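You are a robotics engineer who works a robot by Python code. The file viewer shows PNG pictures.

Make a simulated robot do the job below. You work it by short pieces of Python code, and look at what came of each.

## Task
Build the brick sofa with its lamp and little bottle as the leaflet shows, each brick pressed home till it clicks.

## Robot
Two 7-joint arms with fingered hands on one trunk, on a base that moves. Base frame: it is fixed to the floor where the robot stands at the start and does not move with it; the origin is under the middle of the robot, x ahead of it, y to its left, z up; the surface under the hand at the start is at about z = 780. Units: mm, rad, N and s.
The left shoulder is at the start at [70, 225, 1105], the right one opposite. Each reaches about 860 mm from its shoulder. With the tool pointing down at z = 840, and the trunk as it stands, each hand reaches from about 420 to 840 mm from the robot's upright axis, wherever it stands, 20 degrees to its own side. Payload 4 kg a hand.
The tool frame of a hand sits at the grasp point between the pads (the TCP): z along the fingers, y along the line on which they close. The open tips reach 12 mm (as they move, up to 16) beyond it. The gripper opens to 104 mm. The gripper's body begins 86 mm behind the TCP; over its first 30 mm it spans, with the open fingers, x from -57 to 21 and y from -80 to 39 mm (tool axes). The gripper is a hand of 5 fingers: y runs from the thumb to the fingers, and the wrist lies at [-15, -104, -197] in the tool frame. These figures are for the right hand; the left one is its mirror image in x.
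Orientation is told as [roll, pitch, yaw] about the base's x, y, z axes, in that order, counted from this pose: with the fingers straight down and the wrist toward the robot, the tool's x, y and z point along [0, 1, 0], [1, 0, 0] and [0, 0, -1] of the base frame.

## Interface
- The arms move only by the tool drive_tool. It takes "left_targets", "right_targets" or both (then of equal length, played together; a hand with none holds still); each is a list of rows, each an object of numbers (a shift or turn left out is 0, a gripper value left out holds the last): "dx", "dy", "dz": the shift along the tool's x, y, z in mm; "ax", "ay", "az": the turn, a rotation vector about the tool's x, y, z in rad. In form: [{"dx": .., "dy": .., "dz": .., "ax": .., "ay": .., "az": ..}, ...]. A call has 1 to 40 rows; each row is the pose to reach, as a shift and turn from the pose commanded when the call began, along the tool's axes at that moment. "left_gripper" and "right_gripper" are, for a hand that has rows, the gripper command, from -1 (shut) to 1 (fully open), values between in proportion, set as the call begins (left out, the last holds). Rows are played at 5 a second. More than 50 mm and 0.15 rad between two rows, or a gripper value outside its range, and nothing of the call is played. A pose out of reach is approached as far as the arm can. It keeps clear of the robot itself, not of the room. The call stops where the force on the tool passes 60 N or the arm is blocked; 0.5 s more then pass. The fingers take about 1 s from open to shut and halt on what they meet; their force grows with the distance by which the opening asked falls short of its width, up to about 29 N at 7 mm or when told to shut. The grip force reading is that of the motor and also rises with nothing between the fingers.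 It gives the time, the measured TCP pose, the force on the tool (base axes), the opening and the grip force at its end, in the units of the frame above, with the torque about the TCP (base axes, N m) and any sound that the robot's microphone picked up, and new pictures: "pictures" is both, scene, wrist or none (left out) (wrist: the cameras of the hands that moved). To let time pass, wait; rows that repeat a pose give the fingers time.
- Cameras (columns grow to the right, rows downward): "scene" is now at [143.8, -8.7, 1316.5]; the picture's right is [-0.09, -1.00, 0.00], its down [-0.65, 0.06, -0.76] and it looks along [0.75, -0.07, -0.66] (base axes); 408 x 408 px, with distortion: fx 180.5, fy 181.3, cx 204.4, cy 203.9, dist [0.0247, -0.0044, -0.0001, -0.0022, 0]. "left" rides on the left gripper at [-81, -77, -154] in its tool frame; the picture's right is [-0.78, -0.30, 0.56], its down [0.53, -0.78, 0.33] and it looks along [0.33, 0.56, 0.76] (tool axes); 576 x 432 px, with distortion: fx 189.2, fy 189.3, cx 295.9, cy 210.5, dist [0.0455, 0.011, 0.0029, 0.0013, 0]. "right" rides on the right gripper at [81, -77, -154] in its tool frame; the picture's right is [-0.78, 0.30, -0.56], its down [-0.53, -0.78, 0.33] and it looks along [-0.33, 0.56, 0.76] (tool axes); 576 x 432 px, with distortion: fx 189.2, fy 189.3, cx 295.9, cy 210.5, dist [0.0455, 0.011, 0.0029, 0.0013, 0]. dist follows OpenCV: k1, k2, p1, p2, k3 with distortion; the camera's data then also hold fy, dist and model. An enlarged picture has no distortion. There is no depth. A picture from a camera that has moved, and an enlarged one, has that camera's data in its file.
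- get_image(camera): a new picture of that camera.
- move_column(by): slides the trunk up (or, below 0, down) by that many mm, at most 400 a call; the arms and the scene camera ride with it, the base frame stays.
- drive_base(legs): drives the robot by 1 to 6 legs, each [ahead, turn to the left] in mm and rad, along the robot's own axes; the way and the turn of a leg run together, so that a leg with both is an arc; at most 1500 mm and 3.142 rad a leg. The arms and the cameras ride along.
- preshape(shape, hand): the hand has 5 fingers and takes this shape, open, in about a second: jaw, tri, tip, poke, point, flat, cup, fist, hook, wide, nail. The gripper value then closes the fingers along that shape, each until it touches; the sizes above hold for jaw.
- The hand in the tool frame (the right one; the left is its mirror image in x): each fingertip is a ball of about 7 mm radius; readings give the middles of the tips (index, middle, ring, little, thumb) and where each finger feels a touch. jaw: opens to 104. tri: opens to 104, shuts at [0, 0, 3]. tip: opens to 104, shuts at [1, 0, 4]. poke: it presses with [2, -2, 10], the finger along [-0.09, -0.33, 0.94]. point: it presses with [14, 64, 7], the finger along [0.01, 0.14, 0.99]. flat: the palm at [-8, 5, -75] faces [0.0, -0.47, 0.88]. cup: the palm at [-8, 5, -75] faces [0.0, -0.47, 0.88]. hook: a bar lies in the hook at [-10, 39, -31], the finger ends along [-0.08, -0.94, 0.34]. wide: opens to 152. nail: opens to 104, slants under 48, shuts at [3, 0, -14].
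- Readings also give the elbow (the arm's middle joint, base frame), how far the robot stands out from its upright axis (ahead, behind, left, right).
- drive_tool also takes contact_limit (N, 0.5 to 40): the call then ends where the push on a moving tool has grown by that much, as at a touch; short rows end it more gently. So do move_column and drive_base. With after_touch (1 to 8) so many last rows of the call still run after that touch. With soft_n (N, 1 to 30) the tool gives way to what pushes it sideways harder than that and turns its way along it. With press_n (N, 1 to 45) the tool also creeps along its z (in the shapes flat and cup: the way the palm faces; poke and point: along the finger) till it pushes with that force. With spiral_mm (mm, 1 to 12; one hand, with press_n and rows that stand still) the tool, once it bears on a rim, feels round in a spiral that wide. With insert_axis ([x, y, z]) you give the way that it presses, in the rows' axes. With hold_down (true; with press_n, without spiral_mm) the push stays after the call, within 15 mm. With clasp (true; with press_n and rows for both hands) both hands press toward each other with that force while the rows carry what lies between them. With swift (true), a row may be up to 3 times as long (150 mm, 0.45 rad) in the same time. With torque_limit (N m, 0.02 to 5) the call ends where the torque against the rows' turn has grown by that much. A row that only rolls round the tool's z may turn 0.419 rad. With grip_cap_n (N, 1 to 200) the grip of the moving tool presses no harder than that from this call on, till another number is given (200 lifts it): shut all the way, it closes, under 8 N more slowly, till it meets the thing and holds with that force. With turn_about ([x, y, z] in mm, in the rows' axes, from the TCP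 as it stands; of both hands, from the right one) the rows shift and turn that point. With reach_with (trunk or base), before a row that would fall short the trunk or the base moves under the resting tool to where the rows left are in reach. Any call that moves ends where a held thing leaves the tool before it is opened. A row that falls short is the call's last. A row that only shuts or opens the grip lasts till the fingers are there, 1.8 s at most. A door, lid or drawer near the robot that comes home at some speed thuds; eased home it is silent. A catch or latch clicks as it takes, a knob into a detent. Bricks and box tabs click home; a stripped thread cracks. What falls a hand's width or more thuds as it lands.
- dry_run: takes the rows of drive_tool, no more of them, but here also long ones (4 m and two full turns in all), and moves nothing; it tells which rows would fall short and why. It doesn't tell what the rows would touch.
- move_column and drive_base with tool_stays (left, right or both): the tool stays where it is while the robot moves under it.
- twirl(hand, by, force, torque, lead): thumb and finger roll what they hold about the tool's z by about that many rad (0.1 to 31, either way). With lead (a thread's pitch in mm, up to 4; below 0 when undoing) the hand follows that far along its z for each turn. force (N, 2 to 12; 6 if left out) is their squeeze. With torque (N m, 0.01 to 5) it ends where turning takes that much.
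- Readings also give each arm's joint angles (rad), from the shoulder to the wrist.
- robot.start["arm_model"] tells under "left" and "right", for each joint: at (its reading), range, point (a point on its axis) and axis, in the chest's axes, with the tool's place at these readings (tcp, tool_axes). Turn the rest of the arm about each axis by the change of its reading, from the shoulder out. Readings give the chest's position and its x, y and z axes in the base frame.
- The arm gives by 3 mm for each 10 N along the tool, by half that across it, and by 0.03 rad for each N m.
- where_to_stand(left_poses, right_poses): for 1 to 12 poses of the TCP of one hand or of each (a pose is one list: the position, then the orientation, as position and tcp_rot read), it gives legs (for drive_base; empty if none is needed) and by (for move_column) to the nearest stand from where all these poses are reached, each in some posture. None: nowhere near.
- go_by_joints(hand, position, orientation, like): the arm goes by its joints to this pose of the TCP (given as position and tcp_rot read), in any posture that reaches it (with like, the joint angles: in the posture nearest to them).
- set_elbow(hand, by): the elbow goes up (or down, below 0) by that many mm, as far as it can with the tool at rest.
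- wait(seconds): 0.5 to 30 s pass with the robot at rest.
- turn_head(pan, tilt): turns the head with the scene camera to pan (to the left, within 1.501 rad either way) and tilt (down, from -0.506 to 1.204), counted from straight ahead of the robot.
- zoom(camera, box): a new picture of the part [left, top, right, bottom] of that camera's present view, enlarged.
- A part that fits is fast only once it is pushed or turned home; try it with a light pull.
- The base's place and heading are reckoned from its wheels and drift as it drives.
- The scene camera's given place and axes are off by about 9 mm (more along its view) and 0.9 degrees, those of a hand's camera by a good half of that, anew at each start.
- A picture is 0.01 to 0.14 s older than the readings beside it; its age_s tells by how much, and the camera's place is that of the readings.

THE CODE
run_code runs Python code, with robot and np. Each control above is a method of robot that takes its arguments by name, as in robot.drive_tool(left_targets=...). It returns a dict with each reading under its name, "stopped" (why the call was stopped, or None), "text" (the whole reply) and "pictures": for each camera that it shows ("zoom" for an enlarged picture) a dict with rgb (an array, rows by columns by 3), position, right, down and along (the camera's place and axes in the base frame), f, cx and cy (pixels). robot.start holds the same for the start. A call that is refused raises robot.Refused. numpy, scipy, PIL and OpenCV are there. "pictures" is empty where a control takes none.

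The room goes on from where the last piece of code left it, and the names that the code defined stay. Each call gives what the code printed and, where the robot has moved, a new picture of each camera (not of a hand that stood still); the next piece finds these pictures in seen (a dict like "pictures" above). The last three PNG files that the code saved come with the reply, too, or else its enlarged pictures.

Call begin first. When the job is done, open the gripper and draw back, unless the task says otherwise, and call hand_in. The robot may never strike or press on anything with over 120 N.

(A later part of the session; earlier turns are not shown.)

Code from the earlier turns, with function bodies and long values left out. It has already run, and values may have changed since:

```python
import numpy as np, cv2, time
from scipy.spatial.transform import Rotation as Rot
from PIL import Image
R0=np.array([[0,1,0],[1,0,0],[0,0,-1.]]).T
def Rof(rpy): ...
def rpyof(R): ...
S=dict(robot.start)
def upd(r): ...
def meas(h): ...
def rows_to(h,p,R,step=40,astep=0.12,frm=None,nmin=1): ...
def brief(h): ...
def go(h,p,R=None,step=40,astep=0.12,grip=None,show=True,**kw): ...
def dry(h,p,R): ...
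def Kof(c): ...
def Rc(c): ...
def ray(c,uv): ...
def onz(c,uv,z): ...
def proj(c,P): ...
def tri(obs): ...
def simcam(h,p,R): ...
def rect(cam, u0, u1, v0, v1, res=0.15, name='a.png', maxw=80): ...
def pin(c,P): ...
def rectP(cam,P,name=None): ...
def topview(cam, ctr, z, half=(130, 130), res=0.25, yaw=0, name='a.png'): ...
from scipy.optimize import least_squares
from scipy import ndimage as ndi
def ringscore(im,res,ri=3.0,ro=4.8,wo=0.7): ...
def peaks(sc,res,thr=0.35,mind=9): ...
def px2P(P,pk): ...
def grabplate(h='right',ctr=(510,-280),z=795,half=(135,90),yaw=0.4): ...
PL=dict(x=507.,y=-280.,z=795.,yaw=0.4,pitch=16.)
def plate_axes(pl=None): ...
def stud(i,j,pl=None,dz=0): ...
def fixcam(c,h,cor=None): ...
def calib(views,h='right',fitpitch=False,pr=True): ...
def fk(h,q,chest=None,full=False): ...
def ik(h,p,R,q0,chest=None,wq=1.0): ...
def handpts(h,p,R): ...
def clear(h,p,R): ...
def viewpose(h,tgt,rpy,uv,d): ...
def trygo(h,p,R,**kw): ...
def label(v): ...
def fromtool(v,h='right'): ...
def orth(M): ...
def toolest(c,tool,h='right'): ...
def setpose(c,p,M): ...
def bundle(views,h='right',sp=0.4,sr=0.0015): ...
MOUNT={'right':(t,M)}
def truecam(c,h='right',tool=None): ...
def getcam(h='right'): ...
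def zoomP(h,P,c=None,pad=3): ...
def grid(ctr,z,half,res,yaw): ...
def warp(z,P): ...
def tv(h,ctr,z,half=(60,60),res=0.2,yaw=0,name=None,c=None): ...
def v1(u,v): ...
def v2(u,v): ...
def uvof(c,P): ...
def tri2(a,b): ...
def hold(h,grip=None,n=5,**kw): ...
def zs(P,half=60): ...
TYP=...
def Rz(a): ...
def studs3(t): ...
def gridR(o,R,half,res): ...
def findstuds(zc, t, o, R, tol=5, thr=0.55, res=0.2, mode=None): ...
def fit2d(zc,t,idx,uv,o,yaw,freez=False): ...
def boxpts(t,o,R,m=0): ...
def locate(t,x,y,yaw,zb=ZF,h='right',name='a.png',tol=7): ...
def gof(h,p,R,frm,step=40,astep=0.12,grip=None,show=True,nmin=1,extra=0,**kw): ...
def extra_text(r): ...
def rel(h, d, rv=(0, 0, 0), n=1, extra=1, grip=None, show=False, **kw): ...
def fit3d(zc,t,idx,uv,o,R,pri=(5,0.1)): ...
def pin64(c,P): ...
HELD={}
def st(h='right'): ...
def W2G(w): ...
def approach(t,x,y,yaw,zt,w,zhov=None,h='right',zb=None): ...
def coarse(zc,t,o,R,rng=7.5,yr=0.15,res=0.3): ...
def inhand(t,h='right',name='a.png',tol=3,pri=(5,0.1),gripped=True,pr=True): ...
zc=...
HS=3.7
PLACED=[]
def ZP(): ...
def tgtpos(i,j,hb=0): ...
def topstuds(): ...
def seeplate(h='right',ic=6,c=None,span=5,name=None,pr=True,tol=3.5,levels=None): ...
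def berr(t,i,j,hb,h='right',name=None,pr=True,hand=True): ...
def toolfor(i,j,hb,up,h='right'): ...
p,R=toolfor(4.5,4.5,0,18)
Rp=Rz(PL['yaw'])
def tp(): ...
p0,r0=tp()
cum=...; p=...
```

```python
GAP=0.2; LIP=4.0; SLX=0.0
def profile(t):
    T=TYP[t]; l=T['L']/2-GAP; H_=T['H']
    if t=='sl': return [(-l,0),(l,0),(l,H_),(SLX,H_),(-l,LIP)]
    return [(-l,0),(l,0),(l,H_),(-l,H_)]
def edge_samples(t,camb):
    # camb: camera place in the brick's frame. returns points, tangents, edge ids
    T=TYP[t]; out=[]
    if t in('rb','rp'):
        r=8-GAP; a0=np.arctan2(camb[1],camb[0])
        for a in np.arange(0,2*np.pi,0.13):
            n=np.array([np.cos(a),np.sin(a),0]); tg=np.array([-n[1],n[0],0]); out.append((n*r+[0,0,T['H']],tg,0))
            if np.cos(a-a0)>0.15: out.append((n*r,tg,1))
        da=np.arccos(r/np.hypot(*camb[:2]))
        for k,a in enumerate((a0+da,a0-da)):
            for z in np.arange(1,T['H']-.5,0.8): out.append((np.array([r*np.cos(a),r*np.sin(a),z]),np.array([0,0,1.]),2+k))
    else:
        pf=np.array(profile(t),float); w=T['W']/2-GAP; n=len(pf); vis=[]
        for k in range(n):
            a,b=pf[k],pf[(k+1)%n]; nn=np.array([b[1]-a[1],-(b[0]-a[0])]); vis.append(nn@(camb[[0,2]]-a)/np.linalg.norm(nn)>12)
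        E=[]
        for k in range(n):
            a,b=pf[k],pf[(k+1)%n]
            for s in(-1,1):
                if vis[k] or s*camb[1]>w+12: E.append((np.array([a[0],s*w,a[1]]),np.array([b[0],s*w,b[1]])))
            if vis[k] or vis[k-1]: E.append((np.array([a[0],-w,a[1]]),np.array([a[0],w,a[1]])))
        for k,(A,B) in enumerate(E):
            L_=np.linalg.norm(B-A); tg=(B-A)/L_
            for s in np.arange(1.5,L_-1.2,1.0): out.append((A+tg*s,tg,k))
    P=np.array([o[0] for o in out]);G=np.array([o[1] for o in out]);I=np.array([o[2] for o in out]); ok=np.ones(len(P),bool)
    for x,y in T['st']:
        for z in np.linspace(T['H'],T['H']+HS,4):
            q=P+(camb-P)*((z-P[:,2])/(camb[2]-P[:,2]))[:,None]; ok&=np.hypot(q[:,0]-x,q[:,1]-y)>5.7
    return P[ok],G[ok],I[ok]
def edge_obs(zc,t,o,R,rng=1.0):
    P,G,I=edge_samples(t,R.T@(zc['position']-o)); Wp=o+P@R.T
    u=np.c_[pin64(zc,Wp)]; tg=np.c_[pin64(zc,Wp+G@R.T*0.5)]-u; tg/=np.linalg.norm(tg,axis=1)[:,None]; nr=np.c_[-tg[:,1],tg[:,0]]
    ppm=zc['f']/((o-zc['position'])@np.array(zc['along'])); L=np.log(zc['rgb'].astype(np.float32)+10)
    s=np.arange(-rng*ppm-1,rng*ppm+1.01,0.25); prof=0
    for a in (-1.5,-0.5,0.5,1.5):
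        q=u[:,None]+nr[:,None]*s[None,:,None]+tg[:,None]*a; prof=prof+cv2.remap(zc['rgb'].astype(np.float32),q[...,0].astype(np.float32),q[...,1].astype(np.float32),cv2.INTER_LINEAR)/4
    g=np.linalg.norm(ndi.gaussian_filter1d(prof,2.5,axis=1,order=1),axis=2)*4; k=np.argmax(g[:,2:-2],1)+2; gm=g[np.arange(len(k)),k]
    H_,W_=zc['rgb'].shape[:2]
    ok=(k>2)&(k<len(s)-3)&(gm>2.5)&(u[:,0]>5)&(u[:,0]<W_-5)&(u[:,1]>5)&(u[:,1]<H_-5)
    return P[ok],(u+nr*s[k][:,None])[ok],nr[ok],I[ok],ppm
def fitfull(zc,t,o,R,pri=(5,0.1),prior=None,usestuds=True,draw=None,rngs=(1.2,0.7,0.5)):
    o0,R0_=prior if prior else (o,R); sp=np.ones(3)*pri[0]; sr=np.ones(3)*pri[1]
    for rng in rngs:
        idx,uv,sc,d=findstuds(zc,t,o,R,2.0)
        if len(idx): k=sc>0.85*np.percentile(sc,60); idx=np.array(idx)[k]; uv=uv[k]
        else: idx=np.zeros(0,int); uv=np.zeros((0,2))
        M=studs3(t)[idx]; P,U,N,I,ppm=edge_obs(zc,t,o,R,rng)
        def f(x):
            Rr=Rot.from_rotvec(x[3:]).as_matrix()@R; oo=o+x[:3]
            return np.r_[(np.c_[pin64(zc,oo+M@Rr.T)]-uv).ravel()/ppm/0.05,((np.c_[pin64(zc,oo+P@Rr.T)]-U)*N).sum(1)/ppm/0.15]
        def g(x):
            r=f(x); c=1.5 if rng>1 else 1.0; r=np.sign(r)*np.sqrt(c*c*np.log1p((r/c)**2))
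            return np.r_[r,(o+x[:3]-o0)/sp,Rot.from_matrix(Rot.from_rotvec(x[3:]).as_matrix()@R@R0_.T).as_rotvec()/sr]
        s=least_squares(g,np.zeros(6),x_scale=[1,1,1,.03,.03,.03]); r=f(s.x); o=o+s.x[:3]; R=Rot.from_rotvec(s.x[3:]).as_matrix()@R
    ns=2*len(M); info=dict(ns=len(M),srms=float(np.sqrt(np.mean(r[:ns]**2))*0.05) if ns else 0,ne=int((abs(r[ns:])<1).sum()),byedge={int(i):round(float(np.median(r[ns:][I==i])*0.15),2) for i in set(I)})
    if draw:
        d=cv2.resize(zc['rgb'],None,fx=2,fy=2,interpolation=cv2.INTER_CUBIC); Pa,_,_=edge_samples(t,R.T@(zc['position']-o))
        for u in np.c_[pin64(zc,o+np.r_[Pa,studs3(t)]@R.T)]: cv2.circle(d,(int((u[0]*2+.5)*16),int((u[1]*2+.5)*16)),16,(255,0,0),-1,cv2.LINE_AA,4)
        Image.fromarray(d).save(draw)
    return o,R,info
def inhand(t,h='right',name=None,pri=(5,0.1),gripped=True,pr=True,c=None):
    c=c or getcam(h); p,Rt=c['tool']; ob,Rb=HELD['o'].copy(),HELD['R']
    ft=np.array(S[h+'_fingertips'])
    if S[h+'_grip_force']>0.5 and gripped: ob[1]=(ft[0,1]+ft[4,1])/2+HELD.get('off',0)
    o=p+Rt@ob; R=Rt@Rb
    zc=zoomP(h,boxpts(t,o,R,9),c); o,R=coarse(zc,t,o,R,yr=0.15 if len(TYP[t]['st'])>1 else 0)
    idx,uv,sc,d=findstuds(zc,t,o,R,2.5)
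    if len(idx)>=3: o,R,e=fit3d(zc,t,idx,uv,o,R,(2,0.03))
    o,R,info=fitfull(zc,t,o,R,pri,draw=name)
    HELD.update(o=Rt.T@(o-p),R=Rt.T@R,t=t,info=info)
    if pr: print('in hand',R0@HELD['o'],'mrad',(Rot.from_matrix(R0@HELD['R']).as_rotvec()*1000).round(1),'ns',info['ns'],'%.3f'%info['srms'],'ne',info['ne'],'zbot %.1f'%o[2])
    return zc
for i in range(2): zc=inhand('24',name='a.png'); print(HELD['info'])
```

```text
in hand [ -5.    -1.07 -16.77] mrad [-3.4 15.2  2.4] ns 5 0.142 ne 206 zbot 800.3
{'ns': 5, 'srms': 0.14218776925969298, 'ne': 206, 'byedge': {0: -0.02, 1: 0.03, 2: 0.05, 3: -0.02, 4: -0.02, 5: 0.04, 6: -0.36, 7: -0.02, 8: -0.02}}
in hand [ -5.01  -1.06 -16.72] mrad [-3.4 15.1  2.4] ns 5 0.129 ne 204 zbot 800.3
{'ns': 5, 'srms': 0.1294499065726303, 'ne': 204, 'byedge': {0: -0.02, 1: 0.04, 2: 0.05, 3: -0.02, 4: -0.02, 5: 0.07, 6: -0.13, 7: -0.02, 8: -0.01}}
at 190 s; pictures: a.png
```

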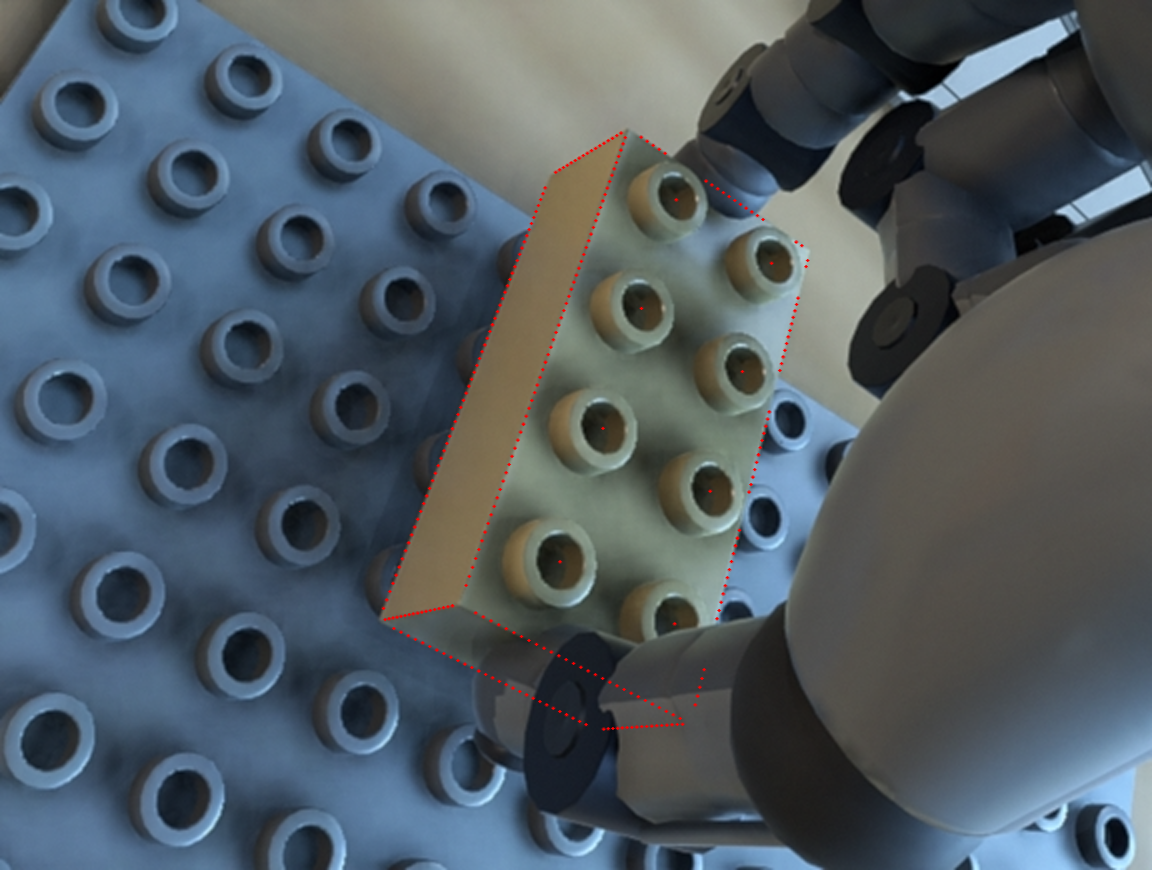

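```python
p,Rt=zc['tool']; o=p+Rt@HELD['o']; R=Rt@HELD['R']
for GAP in (0.1,0.2,0.3):
  for HS in (3.7,4.0,4.3,4.6):
    o2,R2,info=fitfull(zc,'24',o,R); print(GAP,HS,R0@Rt.T@(o2-p),(Rot.from_matrix(R0@Rt.T@R2).as_rotvec()*1000).round(1),'%.3f'%info['srms'],info['ne'],info['byedge'])
```

```text
0.1 3.7 [ -4.73  -1.39 -17.33] [-2.2 15.1  2.6] 0.165 202 {0: -0.02, 1: 0.03, 2: 0.06, 3: -0.02, 4: -0.02, 5: 0.02, 6: -0.15, 7: -0.03, 8: -0.02}
0.1 4.0 [ -4.69  -1.44 -17.4 ] [-3.6 14.1  3.3] 0.132 207 {0: -0.01, 1: 0.04, 2: 0.04, 3: -0.02, 4: 0.04, 5: 0.04, 6: -0.13, 7: -0.03, 8: -0.01}
0.1 4.3 [ -4.63  -1.48 -17.53] [-3.1 12.9  3.6] 0.193 205 {0: -0.02, 1: 0.04, 2: 0.06, 3: -0.01, 4: -0.01, 5: -0.03, 6: -0.09, 7: -0.03, 8: -0.04}
0.1 4.6 [ -4.68  -1.45 -17.44] [-3.3 13.9  3.2] 0.332 202 {0: -0.02, 1: 0.03, 2: 0.06, 3: -0.02, 4: -0.02, 5: 0.05, 6: -0.11, 7: -0.03, 8: -0.02}
0.2 3.7 [ -5.02  -1.06 -16.73] [-3.3 15.6  2.2] 0.133 203 {0: -0.02, 1: 0.02, 2: 0.06, 3: -0.02, 4: -0.01, 5: 0.05, 6: -0.12, 7: -0.02, 8: -0.01}
0.2 4.0 [ -4.96  -1.11 -16.83] [-4.6 13.9  3.1] 0.086 204 {0: -0.02, 1: 0.03, 2: 0.05, 3: 0.01, 4: 0.04, 5: -0.02, 6: -0.07, 7: -0.08, 8: -0.0}
0.2 4.3 [ -4.93  -1.12 -16.86] [-4.6 13.5  3.3] 0.180 202 {0: -0.02, 1: 0.03, 2: 0.05, 3: 0.02, 4: 0.04, 5: -0.01, 6: -0.07, 7: -0.03, 8: -0.0}
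0.2 4.6 [ -4.96  -1.11 -16.84] [-4.1 13.8  2.7] 0.315 196 {0: -0.02, 1: 0.02, 2: 0.06, 3: 0.04, 4: -0.01, 5: -0.03, 6: -0.09, 7: -0.02, 8: -0.02}
0.3 3.7 [ -5.27  -0.72 -16.09] [-5.2 14.9  2.5] 0.115 202 {0: -0.01, 1: -0.02, 2: -0.01, 3: 0.03, 4: -0.02, 5: 0.04, 6: -0.06, 7: -0.08, 8: 0.03}
0.3 4.0 [ -5.21  -0.79 -16.23] [-6.  13.3  3.1] 0.076 200 {0: -0.01, 1: -0.0, 2: 0.03, 3: 0.04, 4: 0.04, 5: 0.06, 6: -0.03, 7: -0.08, 8: -0.03}
0.3 4.3 [ -5.17  -0.82 -16.28] [-6.8 12.6  3.3] 0.173 200 {0: -0.01, 1: 0.05, 2: 0.04, 3: 0.03, 4: 0.05, 5: 0.02, 6: 0.0, 7: -0.08, 8: -0.04}
0.3 4.6 [ -5.2   -0.79 -16.23] [-6.4 13.5  2.9] 0.331 198 {0: -0.01, 1: -0.01, 2: -0.01, 3: 0.04, 4: 0.04, 5: 0.05, 6: -0.05, 7: -0.08, 8: -0.0}
at 190 s; pictures: none, as the robot has not moved
```

```python
GAP=0.28; HS=3.9
def align(t,i,j,hb,up,tol=0.3,ztol=1.0,n=8,h='right',tilt=(0,1,1),bias=(0,0)):
    Rp=Rz(PL['yaw'])
    for k in range(n):
        e,rv,cc=berr(t,i,j,hb,h,pr=False,hand=(k==0)); d=np.array([bias[0],bias[1],up])-e; rv=rv*np.array(tilt)
        if np.abs(d[:2]).max()<tol and abs(d[2])<ztol and abs(rv[2])<0.006 and np.abs(rv[:2]).max()<0.012: return e,rv,cc
        rv=np.where(abs(rv)>np.array([0.006,0.006,0.003]),rv,0); p,Rt=cc['tool']; arm=Rt@HELD['o']; w=Rp@(-rv)
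        if abs(d[2])<ztol*0.5: d[2]=0
        rel(h,Rp@d-np.cross(w,arm),w,n=max(1,int(np.linalg.norm(d)/8)+1),extra=2)
    return berr(t,i,j,hb,h,pr=False,hand=False)
e,rv,cc=align('24',4.5,4.5,0,6.5); st()
Image.fromarray(cc['rgb']).save('a.png')
```

```text
brick-target (fwd,left,up) [-0.89 -0.71 13.91] mrad [-5.4 12.4  8.9] | tool [ 525.2  -242.13  816.52]
  brick-target (fwd,left,up) [-0.48  0.96  6.63] mrad [-8.1  4.9 -0. ] | tool [ 524.82 -240.48  809.28]
  brick-target (fwd,left,up) [ 0.5  -0.52  7.48] mrad [-9.   4.   0.4] | tool [ 526.29 -241.45  810.14]
  brick-target (fwd,left,up) [ 0.54 -0.63  6.25] mrad [-8.7  3.8 -0.1] | tool [ 526.36 -241.54  808.91]
  brick-target (fwd,left,up) [-0.27 -0.11  6.05] mrad [-8.5  3.9  0.3] | tool [ 525.42 -241.38  808.71]
t 192.8 z 809.7 F [0.1, -0.1, -0.5] T [0.01, 0.01, 0.01] w 49.1 g 10.1 tips [[-0.1, 27.6, 3.6], [-8.5, -1.4, -59.5], [-0.5, -39.3, 3.4]]
at 193 s; pictures: scene, right, a.png
```

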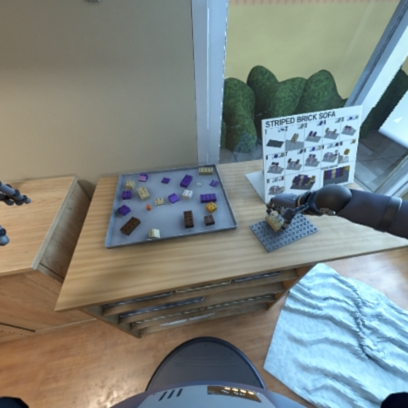

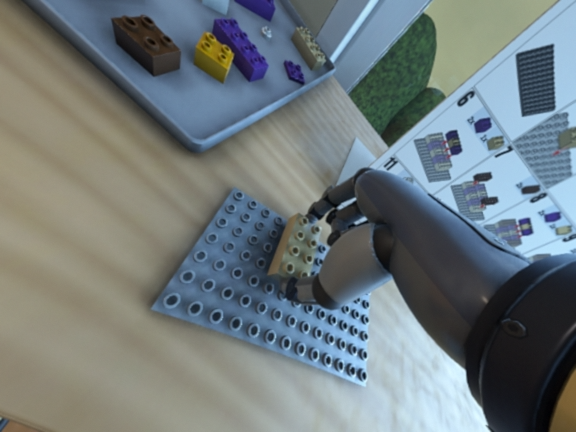

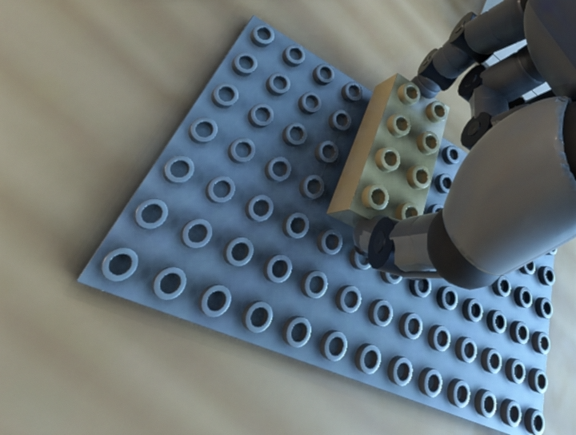

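```python
def sounds(r):
    s=[l for l in r['text'].split('\n') if any(k in l.lower() for k in('sound','click','heard','thud','microph'))]
    if s: print('   SOUND:',s)
    return s
for k in range(4):
    r=rel('right',[0,0,-2],n=2,extra=2); st(); sounds(r); print(S.get('right_mean force'))
    e,rv,cc=berr('24',4.5,4.5,0)
    if S['right_contact_force'][2]>6: break
print(r['text'])
Image.fromarray(cc['rgb']).save('a.png')
```

```text
t 193.7 z 805.7 F [0.5, 0.4, -0.6] T [0.0, -0.03, 0.02] w 49.1 g 10.2 tips [[-0.1, 27.6, 3.6], [-8.5, -1.4, -59.5], [-0.5, -39.3, 3.4]] 
[-0.29, -0.09, -0.29]
in hand [ -5.11  -0.85 -16.43] mrad [-3.1 12.2  3.6] ns 5 0.062 ne 203 zbot 789.7
plate: n 45 med 0.036 tool corr [-0.36  0.21  0.81] [ 1.32 -0.73  0.4 ]
  brick-target (fwd,left,up) [0.33 0.64 4.15] mrad [-6.5  2.6  1. ] | tool [ 525.6  -240.46  806.94]
t 194.6 z 805.4 F [0.1, 0.1, 1.3] T [0.0, 0.01, 0.01] w 49.1 g 10.2 tips [[-0.1, 27.6, 3.6], [-8.5, -1.4, -59.5], [-0.5, -39.3, 3.4]] 
[0.33, -0.15, 0.48]
in hand [ -5.15  -0.75 -16.32] mrad [ 9.5 11.4  3. ] ns 5 0.069 ne 210 zbot 789.3
plate: n 45 med 0.038 tool corr [-0.63  1.06  0.24] [ 0.76  0.38 -0.49]
  brick-target (fwd,left,up) [ 0.1  -0.09  3.2 ] mrad [5.7 1.8 0.5] | tool [ 525.75 -241.29  805.88]
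t 195.7 z 806.1 F [-0.3, -1.1, 3.8] T [-0.01, 0.02, -0.02] w 49.5 g 9.9 tips [[-1.2, 27.3, 3.3], [-8.5, -1.4, -59.5], [-0.5, -39.3, 3.4]] 
[-0.49, -1.7, 3.66]
in hand [ -5.46  -1.32 -15.89] mrad [ 1.3 12.3  5. ] ns 5 0.074 ne 206 zbot 789.5
plate: n 45 med 0.037 tool corr [-0.54 -0.24 -0.28] [-0.66  0.26 -1.14]
  brick-target (fwd,left,up) [ 0.12 -0.08  2.95] mrad [-3.6  1.6  0.8] | tool [ 525.82 -240.63  805.21]
t 196.6 z 805.9 F [-0.2, -3.1, 7.1] T [-0.06, 0.1, 0.02] w 51.4 g 10.1 tips [[-1.2, 27.3, 3.3], [-8.5, -1.4, -59.5], [-0.5, -39.3, 3.4]] 
[0.15, -3.03, 6.69]
in hand [ -5.43  -1.65 -15.85] mrad [-3.5  5.5  4.7] ns 5 0.056 ne 203 zbot 789.4
plate: n 45 med 0.042 tool corr [-0.48 -0.27 -0.18] [-0.66 -0.84 -0.92]
  brick-target (fwd,left,up) [ 0.13 -0.06  2.91] mrad [-10.1  -6.4   0.8] | tool [ 525.63 -240.3   805.12]
clock: 196.6
left_position: [404.3, 430.8, 981.7]
left_tcp_rot: [0.003, 0.0, 0.295]
left_contact_force: [-0.6, -0.4, -0.6]
left_mean force: [-0.13, -0.23, -0.15]
left_torque: [-0.03, -0.01, 0.02]
left_width: 103.5
left_grip_force: 0.1
left_shape: jaw
left_fingertips: [[-5.6, 57.7, 3.3], [11.3, 59.2, 3.6], [28.3, 60.4, 0.8], [42.9, 57.3, -19.0], [0.8, -59.5, 1.9]]
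left_joint angles: [-0.045, 1.124, 0.557, 2.285, 1.04, -1.749, 0.649]
left_elbow: [80.1, 526.9, 992.8]
right_position: [525.6, -239.7, 805.9]
right_tcp_rot: [-0.006, -0.012, 0.397]
right_contact_force: [-0.2, -3.1, 7.1]
right_mean force: [0.15, -3.03, 6.69]
right_torque: [-0.06, 0.1, 0.02]
right_width: 51.4
right_grip_force: 10.1
right_shape: tip
right_fingertips: [[-1.2, 27.3, 3.3], [-8.5, -1.4, -59.5], [-25.4, -3.6, -66.0], [-37.0, -4.7, -71.0], [-0.5, -39.3, 3.4]]
right_touch: [[-1.1, 25.6, 4.4], -, -, -, [-1.2, -37.2, 2.6]]
right_joint angles: [1.232, 1.117, -1.559, 1.962, 0.916, -0.803, 0.67]
right_elbow: [223.4, -511.8, 1073.4]
right joints allow a turn about the tool's z of: [2.443, -3.316]
trunk travel left (down, up): [-621.0, 319.0]
robot x, y, heading: [2.0, -2.1, -0.003]
stands out: [574.0, 270.0, 604.0, 581.0]
chest position: [-0.7, 0.6, 1124.0]
chest axes: [[1.0, -0.0001, 0.0006], [0.0001, 1.0, 0.0], [-0.0006, 0.0, 1.0]]
head pan, tilt: [0.0, 0.85]
at 197 s; pictures: scene, right, a.png
```

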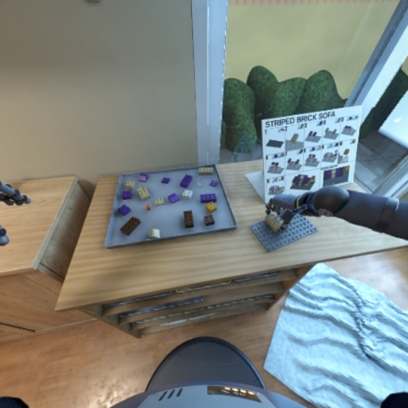

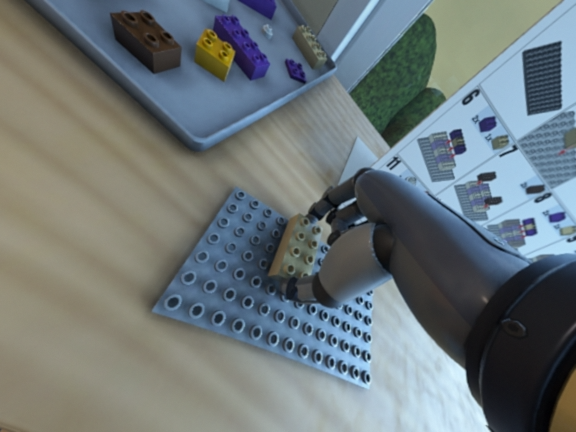

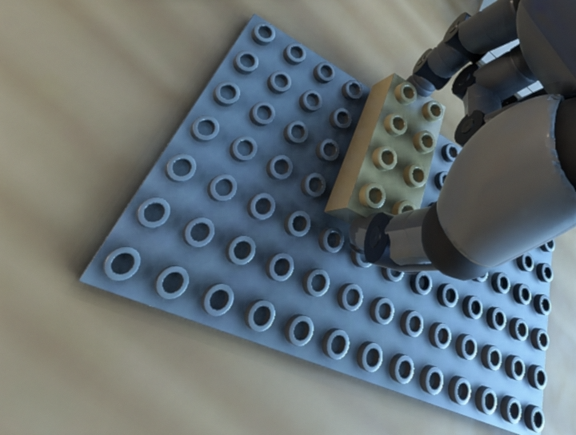

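```python
for k in range(5):
    F=np.array(S['right_mean force']); d=np.clip(F*0.3,-1,1); d[2]=-2
    r=rel('right',d,n=2,extra=2); st(); s=sounds(r); print(S.get('right_mean force'))
    e,rv,cc=berr('24',4.5,4.5,0)
    if s or S['right_contact_force'][2]>22 or e[2]<0.5 or HELD['o'][2]<12: break
extra_text(r)
Image.fromarray(cc['rgb']).save('a.png')
```

```text
t 197.5 z 806.0 F [0.5, -0.8, 10.1] T [-0.05, 0.12, 0.01] w 51.6 g 10.2 tips [[-1.2, 27.3, 3.3], [-8.5, -1.4, -59.5], [-0.5, -39.3, 3.4]] 
[-0.56, -0.97, 10.34]
in hand [ -5.41  -1.15 -15.35] mrad [2.8 6.2 2.9] ns 5 0.060 ne 200 zbot 789.5
plate: n 45 med 0.036 tool corr [-0.97  0.26 -0.35] [ 1.16 -1.44 -1.9 ]
  brick-target (fwd,left,up) [ 0.08 -0.02  2.83] mrad [-3.  -7.9  0.3] | tool [ 525.73 -240.76  804.56]
t 198.4 z 805.6 F [0.1, -1.5, 11.3] T [-0.04, 0.09, 0.02] w 51.6 g 10.1 tips [[-1.2, 27.3, 3.3], [-8.5, -1.4, -59.5], [-0.5, -39.3, 3.4]] 
[-0.35, 0.04, 11.59]
in hand [ -5.43  -1.06 -15.11] mrad [4.9 7.  3.6] ns 5 0.060 ne 208 zbot 790.3
plate: n 45 med 0.038 tool corr [-0.36 -0.21 -1.33] [-0.75 -2.18 -1.13]
  brick-target (fwd,left,up) [ 0.14 -0.11  2.64] mrad [-1.3 -8.8  1. ] | tool [ 525.85 -240.91  804.13]
t 199.3 z 803.3 F [-0.9, -0.5, 12.9] T [-0.05, 0.09, 0.01] w 51.7 g 10.2 tips [[-0.1, 27.3, 3.8], [-8.5, -1.4, -59.5], [-1.4, -40.0, 2.8]] 
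[-0.78, -0.85, 13.19]
in hand [ -5.6   -1.05 -13.86] mrad [ 6.6 10.4  3.8] ns 5 0.081 ne 203 zbot 789.1
plate: n 45 med 0.040 tool corr [-0.04  0.42 -0.19] [-0.4  -3.82 -0.61]
  brick-target (fwd,left,up) [ 0.18 -0.12  2.56] mrad [-0.3 -7.9  1.2] | tool [ 526.03 -240.85  802.83]
t 200.2 z 802.8 F [-0.3, -0.2, 17.5] T [-0.1, 0.21, -0.02] w 51.8 g 10.0 tips [[-0.1, 27.3, 3.8], [-8.5, -1.4, -59.5], [-1.4, -40.0, 2.8]] 
[-0.41, -0.19, 16.23]
in hand [ -5.76  -0.92 -13.31] mrad [ 6.7 10.6  2.7] ns 5 0.071 ne 204 zbot 789.2
plate: n 45 med 0.035 tool corr [-0.05  0.41 -0.23] [-0.56 -3.51 -0.53]
  brick-target (fwd,left,up) [ 0.1  -0.09  2.63] mrad [-0.2 -5.9  0.3] | tool [ 526.17 -240.9   802.33]
t 201.1 z 803.7 F [0.7, 0.1, 21.4] T [-0.24, 0.45, -0.06] w 51.8 g 9.5 tips [[-0.3, 27.5, 4.7], [-8.5, -1.4, -59.5], [-1.4, -40.0, 2.8]] 
[0.6, -0.85, 20.87]
in hand [ -5.68  -1.42 -13.12] mrad [ 9.1 10.2  3.4] ns 4 0.083 ne 205 zbot 789.7
plate: n 45 med 0.034 tool corr [ 0.18  0.6  -0.76] [-0.3  -3.23 -0.11]
  brick-target (fwd,left,up) [ 0.08 -0.07  2.62] mrad [ 0.3 -4.4  0.2] | tool [ 525.91 -240.43  802.12]
right_mean force: [0.6, -0.85, 20.87]
right_fingertips: [[-0.3, 27.5, 4.7], [-8.5, -1.4, -59.5], [-25.4, -3.6, -66.0], [-37.0, -4.7, -71.0], [-1.4, -40.0, 2.8]]
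right_touch: [[-1.3, 25.9, 3.7], -, -, -, [-3.0, -39.9, 8.0]]
at 201 s; pictures: scene, right, a.png
```

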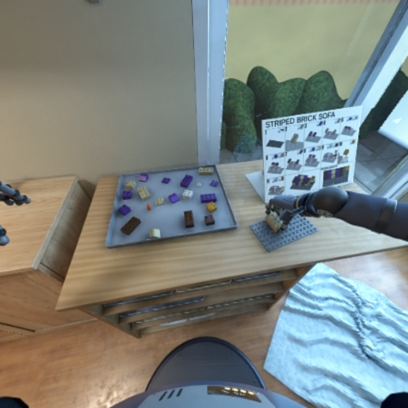

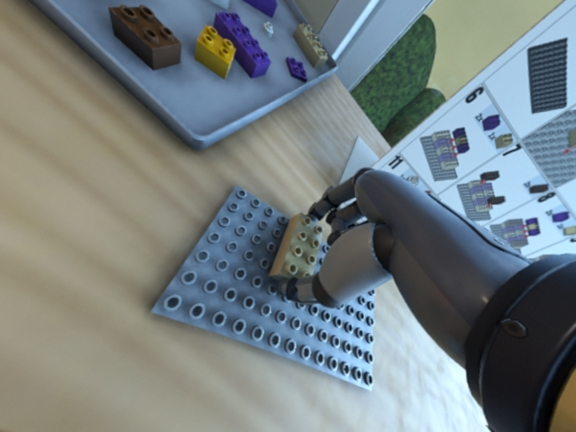

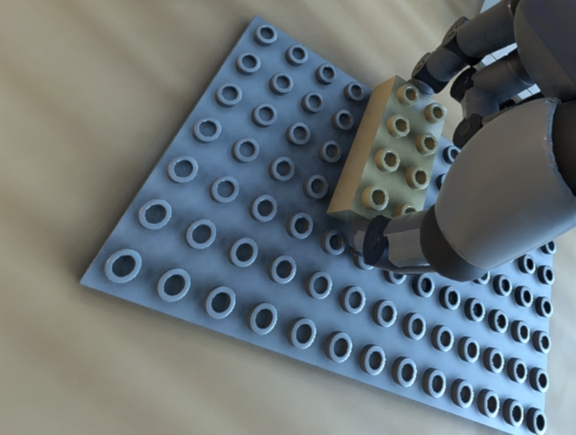

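```python
def unload(h='right',thr=2.0):
    for k in range(6):
        F=np.array(S.get(h+'_mean force') or S[h+'_contact_force'])
        if F[2]<thr: break
        rel(h,[0,0,min(6,max(0.8,F[2]*0.3))],extra=2)
def onplate(t,i,j,hb,up=1.5,h='right',name=None,cc=None,pri=(3,0.06)):
    cc=cc or seeplate(h,ic=int(round(i)),pr=False); Rp=Rz(PL['yaw']); o=tgtpos(i,j,hb)+[0,0,up]
    c=robot.get_image(camera=h)['pictures'][h]; c=setpose(c,cc['position'],Rc(cc)); c['tool']=cc['tool']
    zc=zoomP(h,boxpts(t,o,Rp,9),c); o,R=coarse(zc,t,o,Rp,rng=4,yr=0.06 if len(TYP[t]['st'])>1 else 0)
    idx,uv,sc,d=findstuds(zc,t,o,R,2.5)
    if len(idx)>=3: o,R,e=fit3d(zc,t,idx,uv,o,R,(2,0.02))
    o,R,info=fitfull(zc,t,o,R,pri,draw=name); e=Rp.T@(o-tgtpos(i,j,hb)); rv=Rot.from_matrix(Rp.T@R).as_rotvec()
    print('  on plate (fwd,left,up)',e,'mrad',(rv*1000).round(1),'ns',info['ns'],'%.3f'%info['srms'],'ne',info['ne']); return e,rv,cc
unload(); st()
hold('right',W2G(76),3); st()
rel('right',[0,0,28],n=3); st()
e,rv,cc=onplate('24',4.5,4.5,0,2.6,name='a.png')
hold('right',W2G(18),3,grip_cap_n=10); st()
p=tgtpos(4.5,4.5,0)+[0,0,19.2+2.6+11+7]
gof('right',p,Rof([0,0,PL['yaw']]),cc['tool'],extra=2)
cc=seeplate('right',4); print(Rz(PL['yaw']).T@(cc['tool'][0]-tgtpos(4.5,4.5,0)))
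```

```text
t 204.1 z 802.6 F [1.5, 0.1, 1.7] T [-0.01, -0.08, 0.0] w 49.7 g 10.2 tips [[0.5, 27.9, 4.1], [-8.5, -1.4, -59.5], [-0.2, -38.3, 2.5]] 
t 205.9 z 802.5 F [0.5, -0.2, 0.0] T [0.01, -0.01, -0.01] w 74.6 g 0.1 tips [[-0.4, 44.6, 4.6], [-8.8, -2.8, -47.0], [0.1, -45.5, 2.6]] 
t 206.9 z 830.2 F [0.0, 0.5, 0.0] T [-0.01, 0.01, 0.01] w 74.6 g 0.0 tips [[-0.4, 44.6, 4.6], [-8.8, -2.8, -47.0], [0.1, -45.5, 2.6]] 
  on plate (fwd,left,up) [-0.07  0.01  2.86] mrad [-0.7 -3.3  0.4] ns 8 0.142 ne 252
t 209.2 z 830.0 F [-0.4, -0.2, 0.1] T [0.03, 0.0, -0.05] w 18.1 g 0.0 tips [[-0.5, 16.9, 4.2], [-8.9, -4.6, -46.8], [0.4, -17.3, 3.3]] 
right t 209.9 pos [519.0, -247.6, 824.9] rot [0.0, -0.003, 0.407] F [0.0, -0.3, 0.4] T [-0.01, 0.01, 0.03] w 18.9 g 0.0 stop None
plate: n 50 med 0.025 tool corr [2.47 2.48 0.59] [-0.06  0.53 -4.86]
[-0.3  -0.91 39.63]
at 210 s; pictures: scene, right, a.png
```

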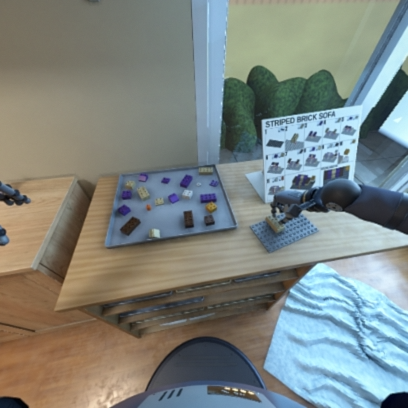

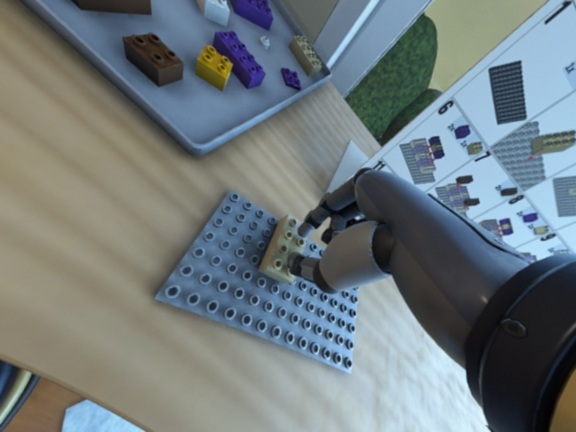

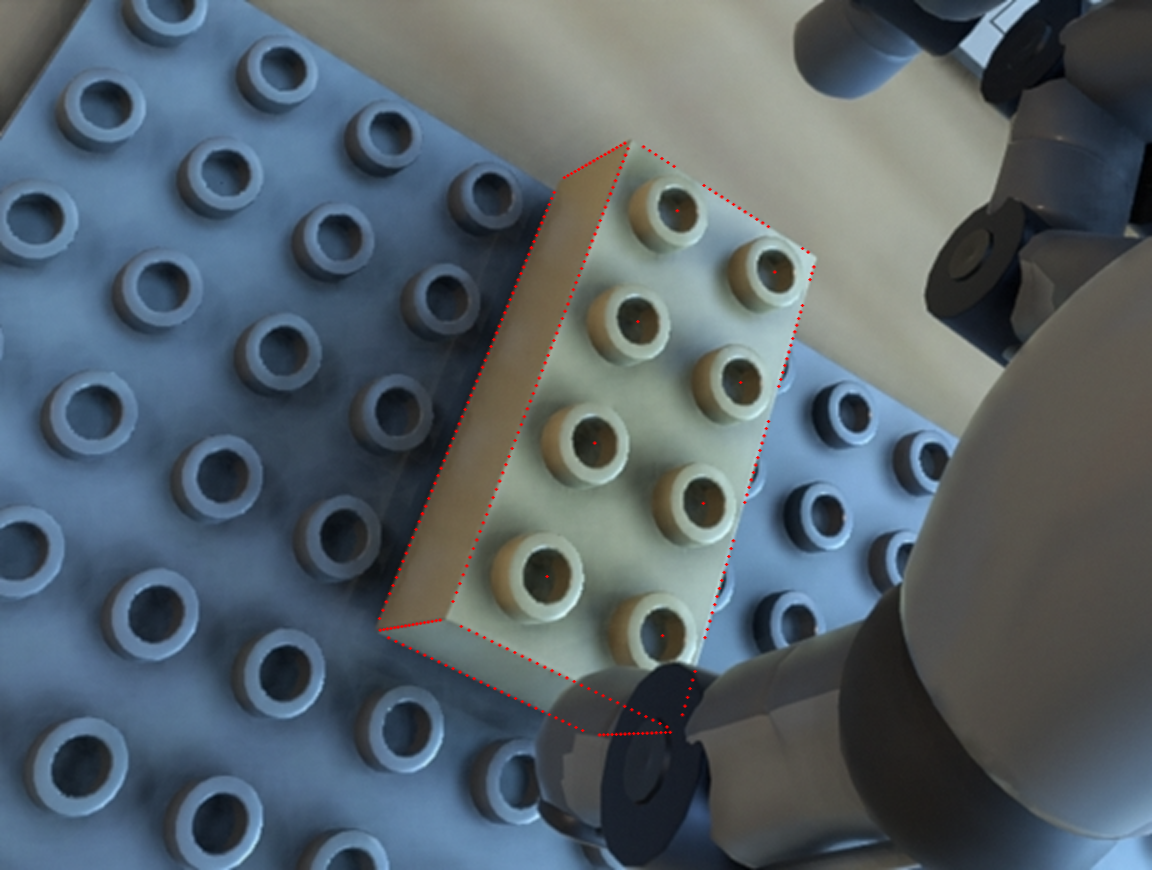

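```python
PL0=dict(PL)
def replate(ic=6,h='right',gain=1.0):
    c=getcam(h); cc=seeplate(h,ic,c=c,pr=False); p0,Ra=c['tool']; p1,Rb=cc['tool']
    dy=Rot.from_matrix(Ra@Rb.T).as_rotvec()[2]; q=np.array([PL['x'],PL['y'],PL['z']]); q2=p0+Ra@Rb.T@(q-p1)
    PL['x']+=gain*(q2[0]-q[0]); PL['y']+=gain*(q2[1]-q[1]); PL['yaw']+=gain*dy
    print('plate now %.1f %.1f yaw %.4f (dz %.1f, n %d)'%(PL['x'],PL['y'],PL['yaw'],q2[2]-q[2],len(cc['match'][0])))
replate(4)
Rp=Rz(PL['yaw'])
rel('right',Rp@np.array([0.3,0.9,0]),extra=1)
r=rel('right',[0,0,-10],n=5,extra=0,contact_limit=4); st(); sounds(r)
cc=seeplate('right',4); print(Rp.T@(cc['tool'][0]-tgtpos(4.5,4.5,0)))
for k in range(6):
    r=rel('right',[0,0,-2.5],n=2,extra=2); st(); s=sounds(r); print(S.get('right_mean force'))
    e,rv,cc=onplate('24',4.5,4.5,0,2,name='a.png'); print('   tool',Rp.T@(cc['tool'][0]-tgtpos(4.5,4.5,0)))
    if s or S['right_contact_force'][2]>38 or e[2]<0.5: break
extra_text(r)
```

```text
plate now 506.3 -277.9 yaw 0.4044 (dz -0.6, n 50)
t 212.2 z 821.1 F [0.3, -0.1, 0.6] T [0.04, 0.0, 0.01] w 19.5 g 0.1 tips [[-0.1, 15.1, 4.0], [-8.9, -4.6, -46.8], [0.4, -17.3, 3.3]] stopped in row 5 (right hand): the force on the tool changed by as much as was asked; the commanded pose now lies on the row's line, as far along as the tool got
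plate: n 50 med 0.030 tool corr [-1.45 -0.43  0.  ] [-0.75  0.43 -0.87]
[ 0.68  0.72 34.46]
t 213.1 z 821.2 F [-0.1, 0.1, 4.9] T [0.01, -0.04, 0.02] w 18.2 g 0.0 tips [[-0.2, 15.5, 3.6], [-8.9, -4.6, -46.8], [0.4, -17.3, 3.3]] 
[-0.22, -0.15, 4.96]
  on plate (fwd,left,up) [ 0.1  -0.05  2.68] mrad [-1.1 -5.7  1.5] ns 5 0.240 ne 260
   tool [ 0.76  1.09 34.63]
t 214.4 z 821.2 F [-1.6, -0.2, 8.7] T [0.07, -0.05, 0.04] w 16.4 g 0.1 tips [[-0.2, 15.5, 3.6], [-8.9, -4.6, -46.8], [0.2, -15.0, 3.2]] 
[-0.89, 0.03, 9.06]
  on plate (fwd,left,up) [ 0.1  -0.01  2.71] mrad [ 0.4 -5.6  1.5] ns 3 0.126 ne 255
   tool [ 1.    0.91 34.58]
t 215.3 z 821.2 F [-2.7, -0.5, 11.4] T [0.04, 0.03, 0.01] w 18.8 g 0.1 tips [[-0.4, 15.2, 3.9], [-8.9, -4.6, -46.8], [0.4, -17.3, 3.3]] 
[-1.38, -0.34, 12.59]
  on plate (fwd,left,up) [ 0.13 -0.04  2.54] mrad [-0.5 -4.5  1.1] ns 3 0.140 ne 252
   tool [ 1.48  0.87 34.29]
t 216.6 z 819.6 F [-3.1, -0.8, 16.8] T [-0.05, 0.17, 0.0] w 16.7 g 0.0 tips [[-0.4, 15.2, 3.9], [-8.9, -4.6, -46.8], [0.4, -17.3, 3.3]] 
[-2.59, -1.23, 17.82]
  on plate (fwd,left,up) [ 0.05 -0.02  2.46] mrad [-20.7 -12.5   1.1] ns 4 0.217 ne 250
   tool [ 1.51  1.53 34.18]
t 217.9 z 817.5 F [-2.2, 0.1, 16.1] T [-0.02, 0.09, -0.09] w 18.1 g 6.8 tips [[1.0, 10.0, 1.7], [-8.7, -2.9, -51.8], [1.1, -12.1, 1.4]] 
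[-2.77, 0.19, 17.67]
  on plate (fwd,left,up) [ 0.15 -0.19  1.31] mrad [-68.8 -19.6   2. ] ns 4 0.209 ne 237
   tool [ 0.9   2.15 31.31]
t 219.2 z 817.3 F [-3.0, -0.5, 21.8] T [-0.03, 0.18, 0.0] w 18.8 g 4.6 tips [[1.0, 10.0, 1.7], [-7.8, -2.6, -57.0], [1.1, -12.1, 1.4]] 
[-3.52, -0.13, 20.77]
  on plate (fwd,left,up) [ 0.15 -0.13  1.34] mrad [-67.8 -19.8   2.3] ns 4 0.189 ne 242
   tool [ 0.84  2.33 31.16]
right_mean force: [-3.52, -0.13, 20.77]
right_fingertips: [[1.0, 10.0, 1.7], [-7.8, -2.6, -57.0], [-24.3, -4.6, -63.6], [-37.1, -6.4, -69.1], [1.1, -12.1, 1.4]]
right_touch: [[0.5, 10.3, 9.2], -, -, -, [1.2, -13.3, 9.0]]
at 219 s; pictures: scene, right, a.png
```

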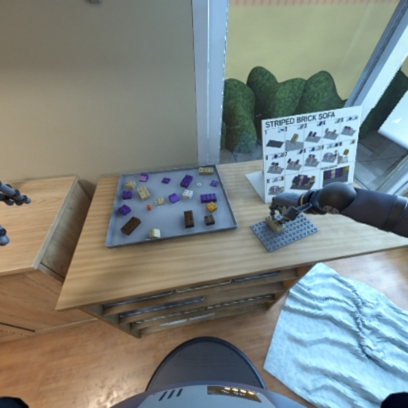

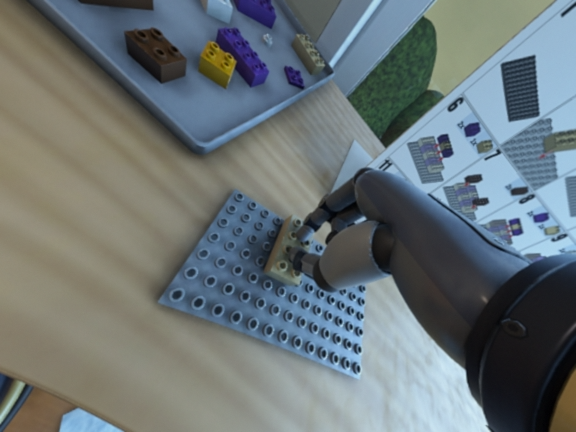

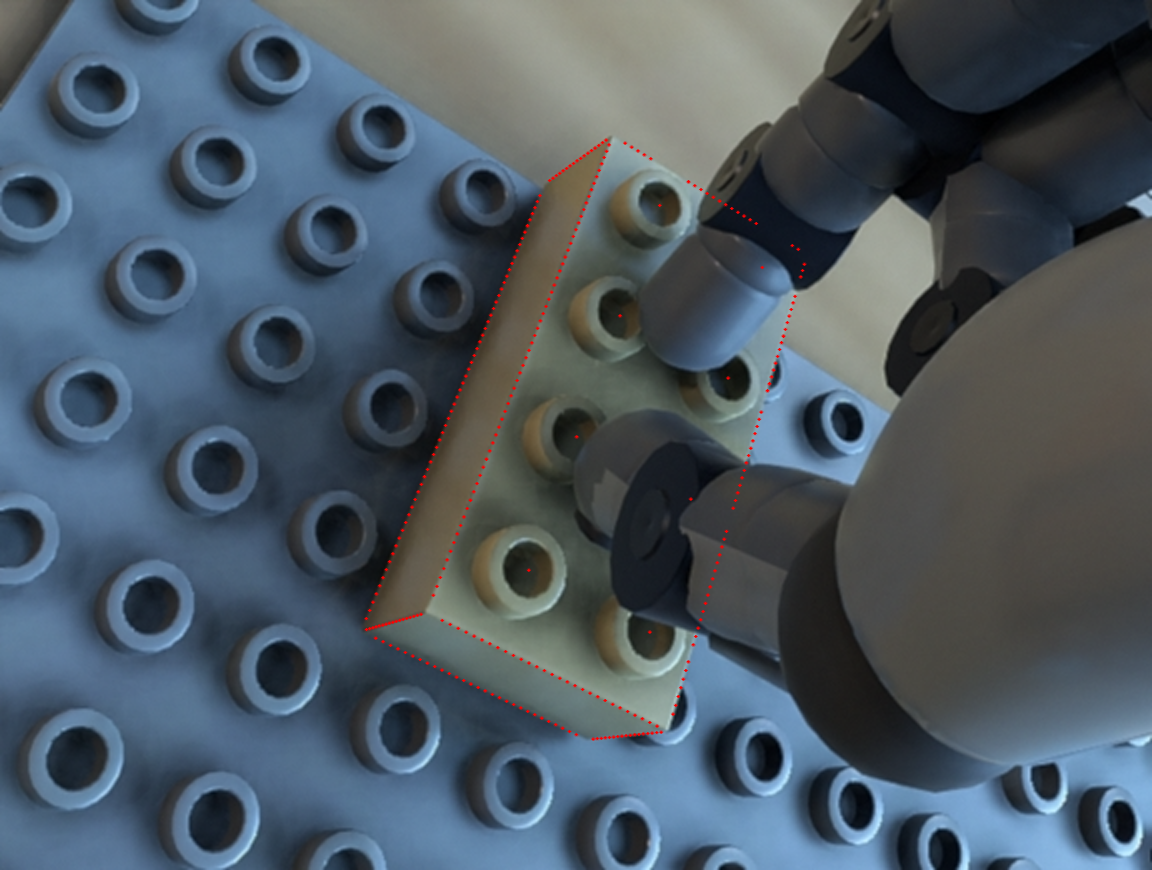

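```python
def toolto(i,j,off,h='right',n=3,tol=0.7,rot=True):
    # put the TCP at plate place (i,j) + off (fwd,left,up over the plate's top)
    for k in range(n):
        Rp=Rz(PL['yaw']); cc=seeplate(h,int(round(i)),pr=False); e=Rp.T@(cc['tool'][0]-tgtpos(i,j,0))-off
        if np.abs(e[:2]).max()<tol and abs(e[2])<1.5: break
        gof(h,tgtpos(i,j,0)+Rp@np.array(off,float),Rof([0,0,PL['yaw']]) if rot else cc['tool'][1],cc['tool'],step=15,extra=2,show=False)
    print('  tool err',e); return cc
unload(); rel('right',[0,0,7],n=2); hold('right',W2G(18),2)
replate(4)
toolto(4.5,4.5,[0,-7,39])
r=rel('right',[0,0,-10],n=5,extra=0,contact_limit=4); st(); sounds(r)
for k in range(7):
    r=rel('right',[0,0,-3],n=2,extra=2); st(); s=sounds(r); print(S.get('right_mean force'))
    e,rv,cc=onplate('24',4.5,4.5,0,1,name='a.png',pri=(3,0.1)); print('   tool',Rp.T@(cc['tool'][0]-tgtpos(4.5,4.5,0)))
    if s or S['right_contact_force'][2]>30: break
extra_text(r)
```

```text
plate now 507.8 -278.5 yaw 0.4038 (dz 0.4, n 50)
  tool err [-0.36  0.35  0.06]
t 227.2 z 823.1 F [-0.3, 0.0, 0.1] T [0.0, 0.01, 0.04] w 18.4 g 0.1 tips [[1.2, 16.4, 4.4], [-8.1, -2.6, -48.1], [0.4, -17.4, 2.8]] stopped in row 4 (right hand): the force on the tool changed by as much as was asked; the commanded pose now lies on the row's line, as far along as the tool got
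t 228.4 z 820.7 F [-0.8, 0.3, 3.2] T [0.01, -0.05, 0.01] w 18.5 g 0.1 tips [[-0.4, 14.9, 4.5], [-8.1, -2.6, -48.1], [0.0, -15.7, 2.7]] 
[-0.3, 0.08, 2.6]
  on plate (fwd,left,up) [ 0.15 -0.12  1.19] mrad [-66.9 -18.4   1.8] ns 3 0.083 ne 255
   tool [ 0.53 -7.09 35.13]
t 229.7 z 820.8 F [-0.1, 0.4, 5.6] T [0.03, -0.02, 0.0] w 18.5 g 0.0 tips [[-0.4, 14.9, 4.5], [-8.1, -2.6, -48.1], [-0.2, -17.9, 2.1]] 
[-1.2, 0.76, 5.39]
  on plate (fwd,left,up) [ 0.13 -0.09  1.31] mrad [-66.2 -19.2   1.7] ns 3 0.084 ne 249
   tool [ 0.49 -6.86 35.26]
t 231.0 z 820.6 F [-1.2, -0.4, 10.6] T [0.03, -0.07, 0.01] w 14.0 g 0.0 tips [[0.2, 14.6, 3.8], [-8.1, -2.6, -48.1], [-0.8, -16.1, 3.4]] 
[-1.44, -0.66, 10.28]
  on plate (fwd,left,up) [ 0.14 -0.07  1.33] mrad [-65.8 -18.5   1.9] ns 3 0.085 ne 253
   tool [ 0.87 -6.7  35.1 ]
t 232.3 z 821.0 F [-1.5, -1.5, 15.3] T [0.03, 0.05, -0.03] w 19.1 g 0.1 tips [[0.0, 15.2, 4.0], [-8.1, -2.6, -48.1], [-0.2, -14.8, 3.0]] 
[-1.21, -1.66, 14.93]
  on plate (fwd,left,up) [ 0.1  -0.02  0.97] mrad [-41.7  -9.7   1.9] ns 3 0.093 ne 260
   tool [ 0.29 -6.95 34.04]
t 233.6 z 818.3 F [-0.7, -4.0, 19.1] T [0.04, -0.07, 0.0] w 13.4 g 0.1 tips [[-0.3, 13.3, 5.2], [-8.1, -2.6, -48.1], [-0.9, -16.2, 2.6]] 
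[-2.02, -2.99, 17.95]
  on plate (fwd,left,up) [0.14 0.06 0.08] mrad [42.9 -2.3  2.4] ns 4 0.155 ne 261
   tool [ 1.51 -7.9  32.93]
t 234.9 z 818.4 F [-2.2, -4.5, 23.3] T [0.01, 0.03, 0.03] w 19.2 g 0.1 tips [[0.0, 14.4, 4.2], [-8.1, -2.6, -48.1], [-0.2, -16.3, 3.2]] 
[-1.94, -4.02, 23.94]
  on plate (fwd,left,up) [0.12 0.06 0.09] mrad [42.  -2.1  2.4] ns 4 0.152 ne 257
   tool [ 1.32 -7.83 32.27]
t 236.1 z 817.8 F [-1.2, -4.9, 28.5] T [-0.05, 0.09, 0.02] w 19.6 g 0.0 tips [[0.0, 14.4, 4.2], [-8.1, -2.6, -48.1], [-0.2, -16.3, 3.2]] 
   SOUND: ['heard: click']
[-1.43, -5.27, 27.63]
  on plate (fwd,left,up) [ 0.14  0.   -0.39] mrad [10.4 -3.2  2.6] ns 4 0.141 ne 247
   tool [ 1.06 -7.11 31.98]
right_mean force: [-1.43, -5.27, 27.63]
right_fingertips: [[0.0, 14.4, 4.2], [-8.1, -2.6, -48.1], [-24.2, -6.5, -55.6], [-36.5, -8.4, -61.6], [-0.2, -16.3, 3.2]]
right_touch: [[2.0, 18.1, 8.7], -, -, -, [0.7, -19.1, 8.8]]
heard: click
at 236 s; pictures: scene, right, a.png
```

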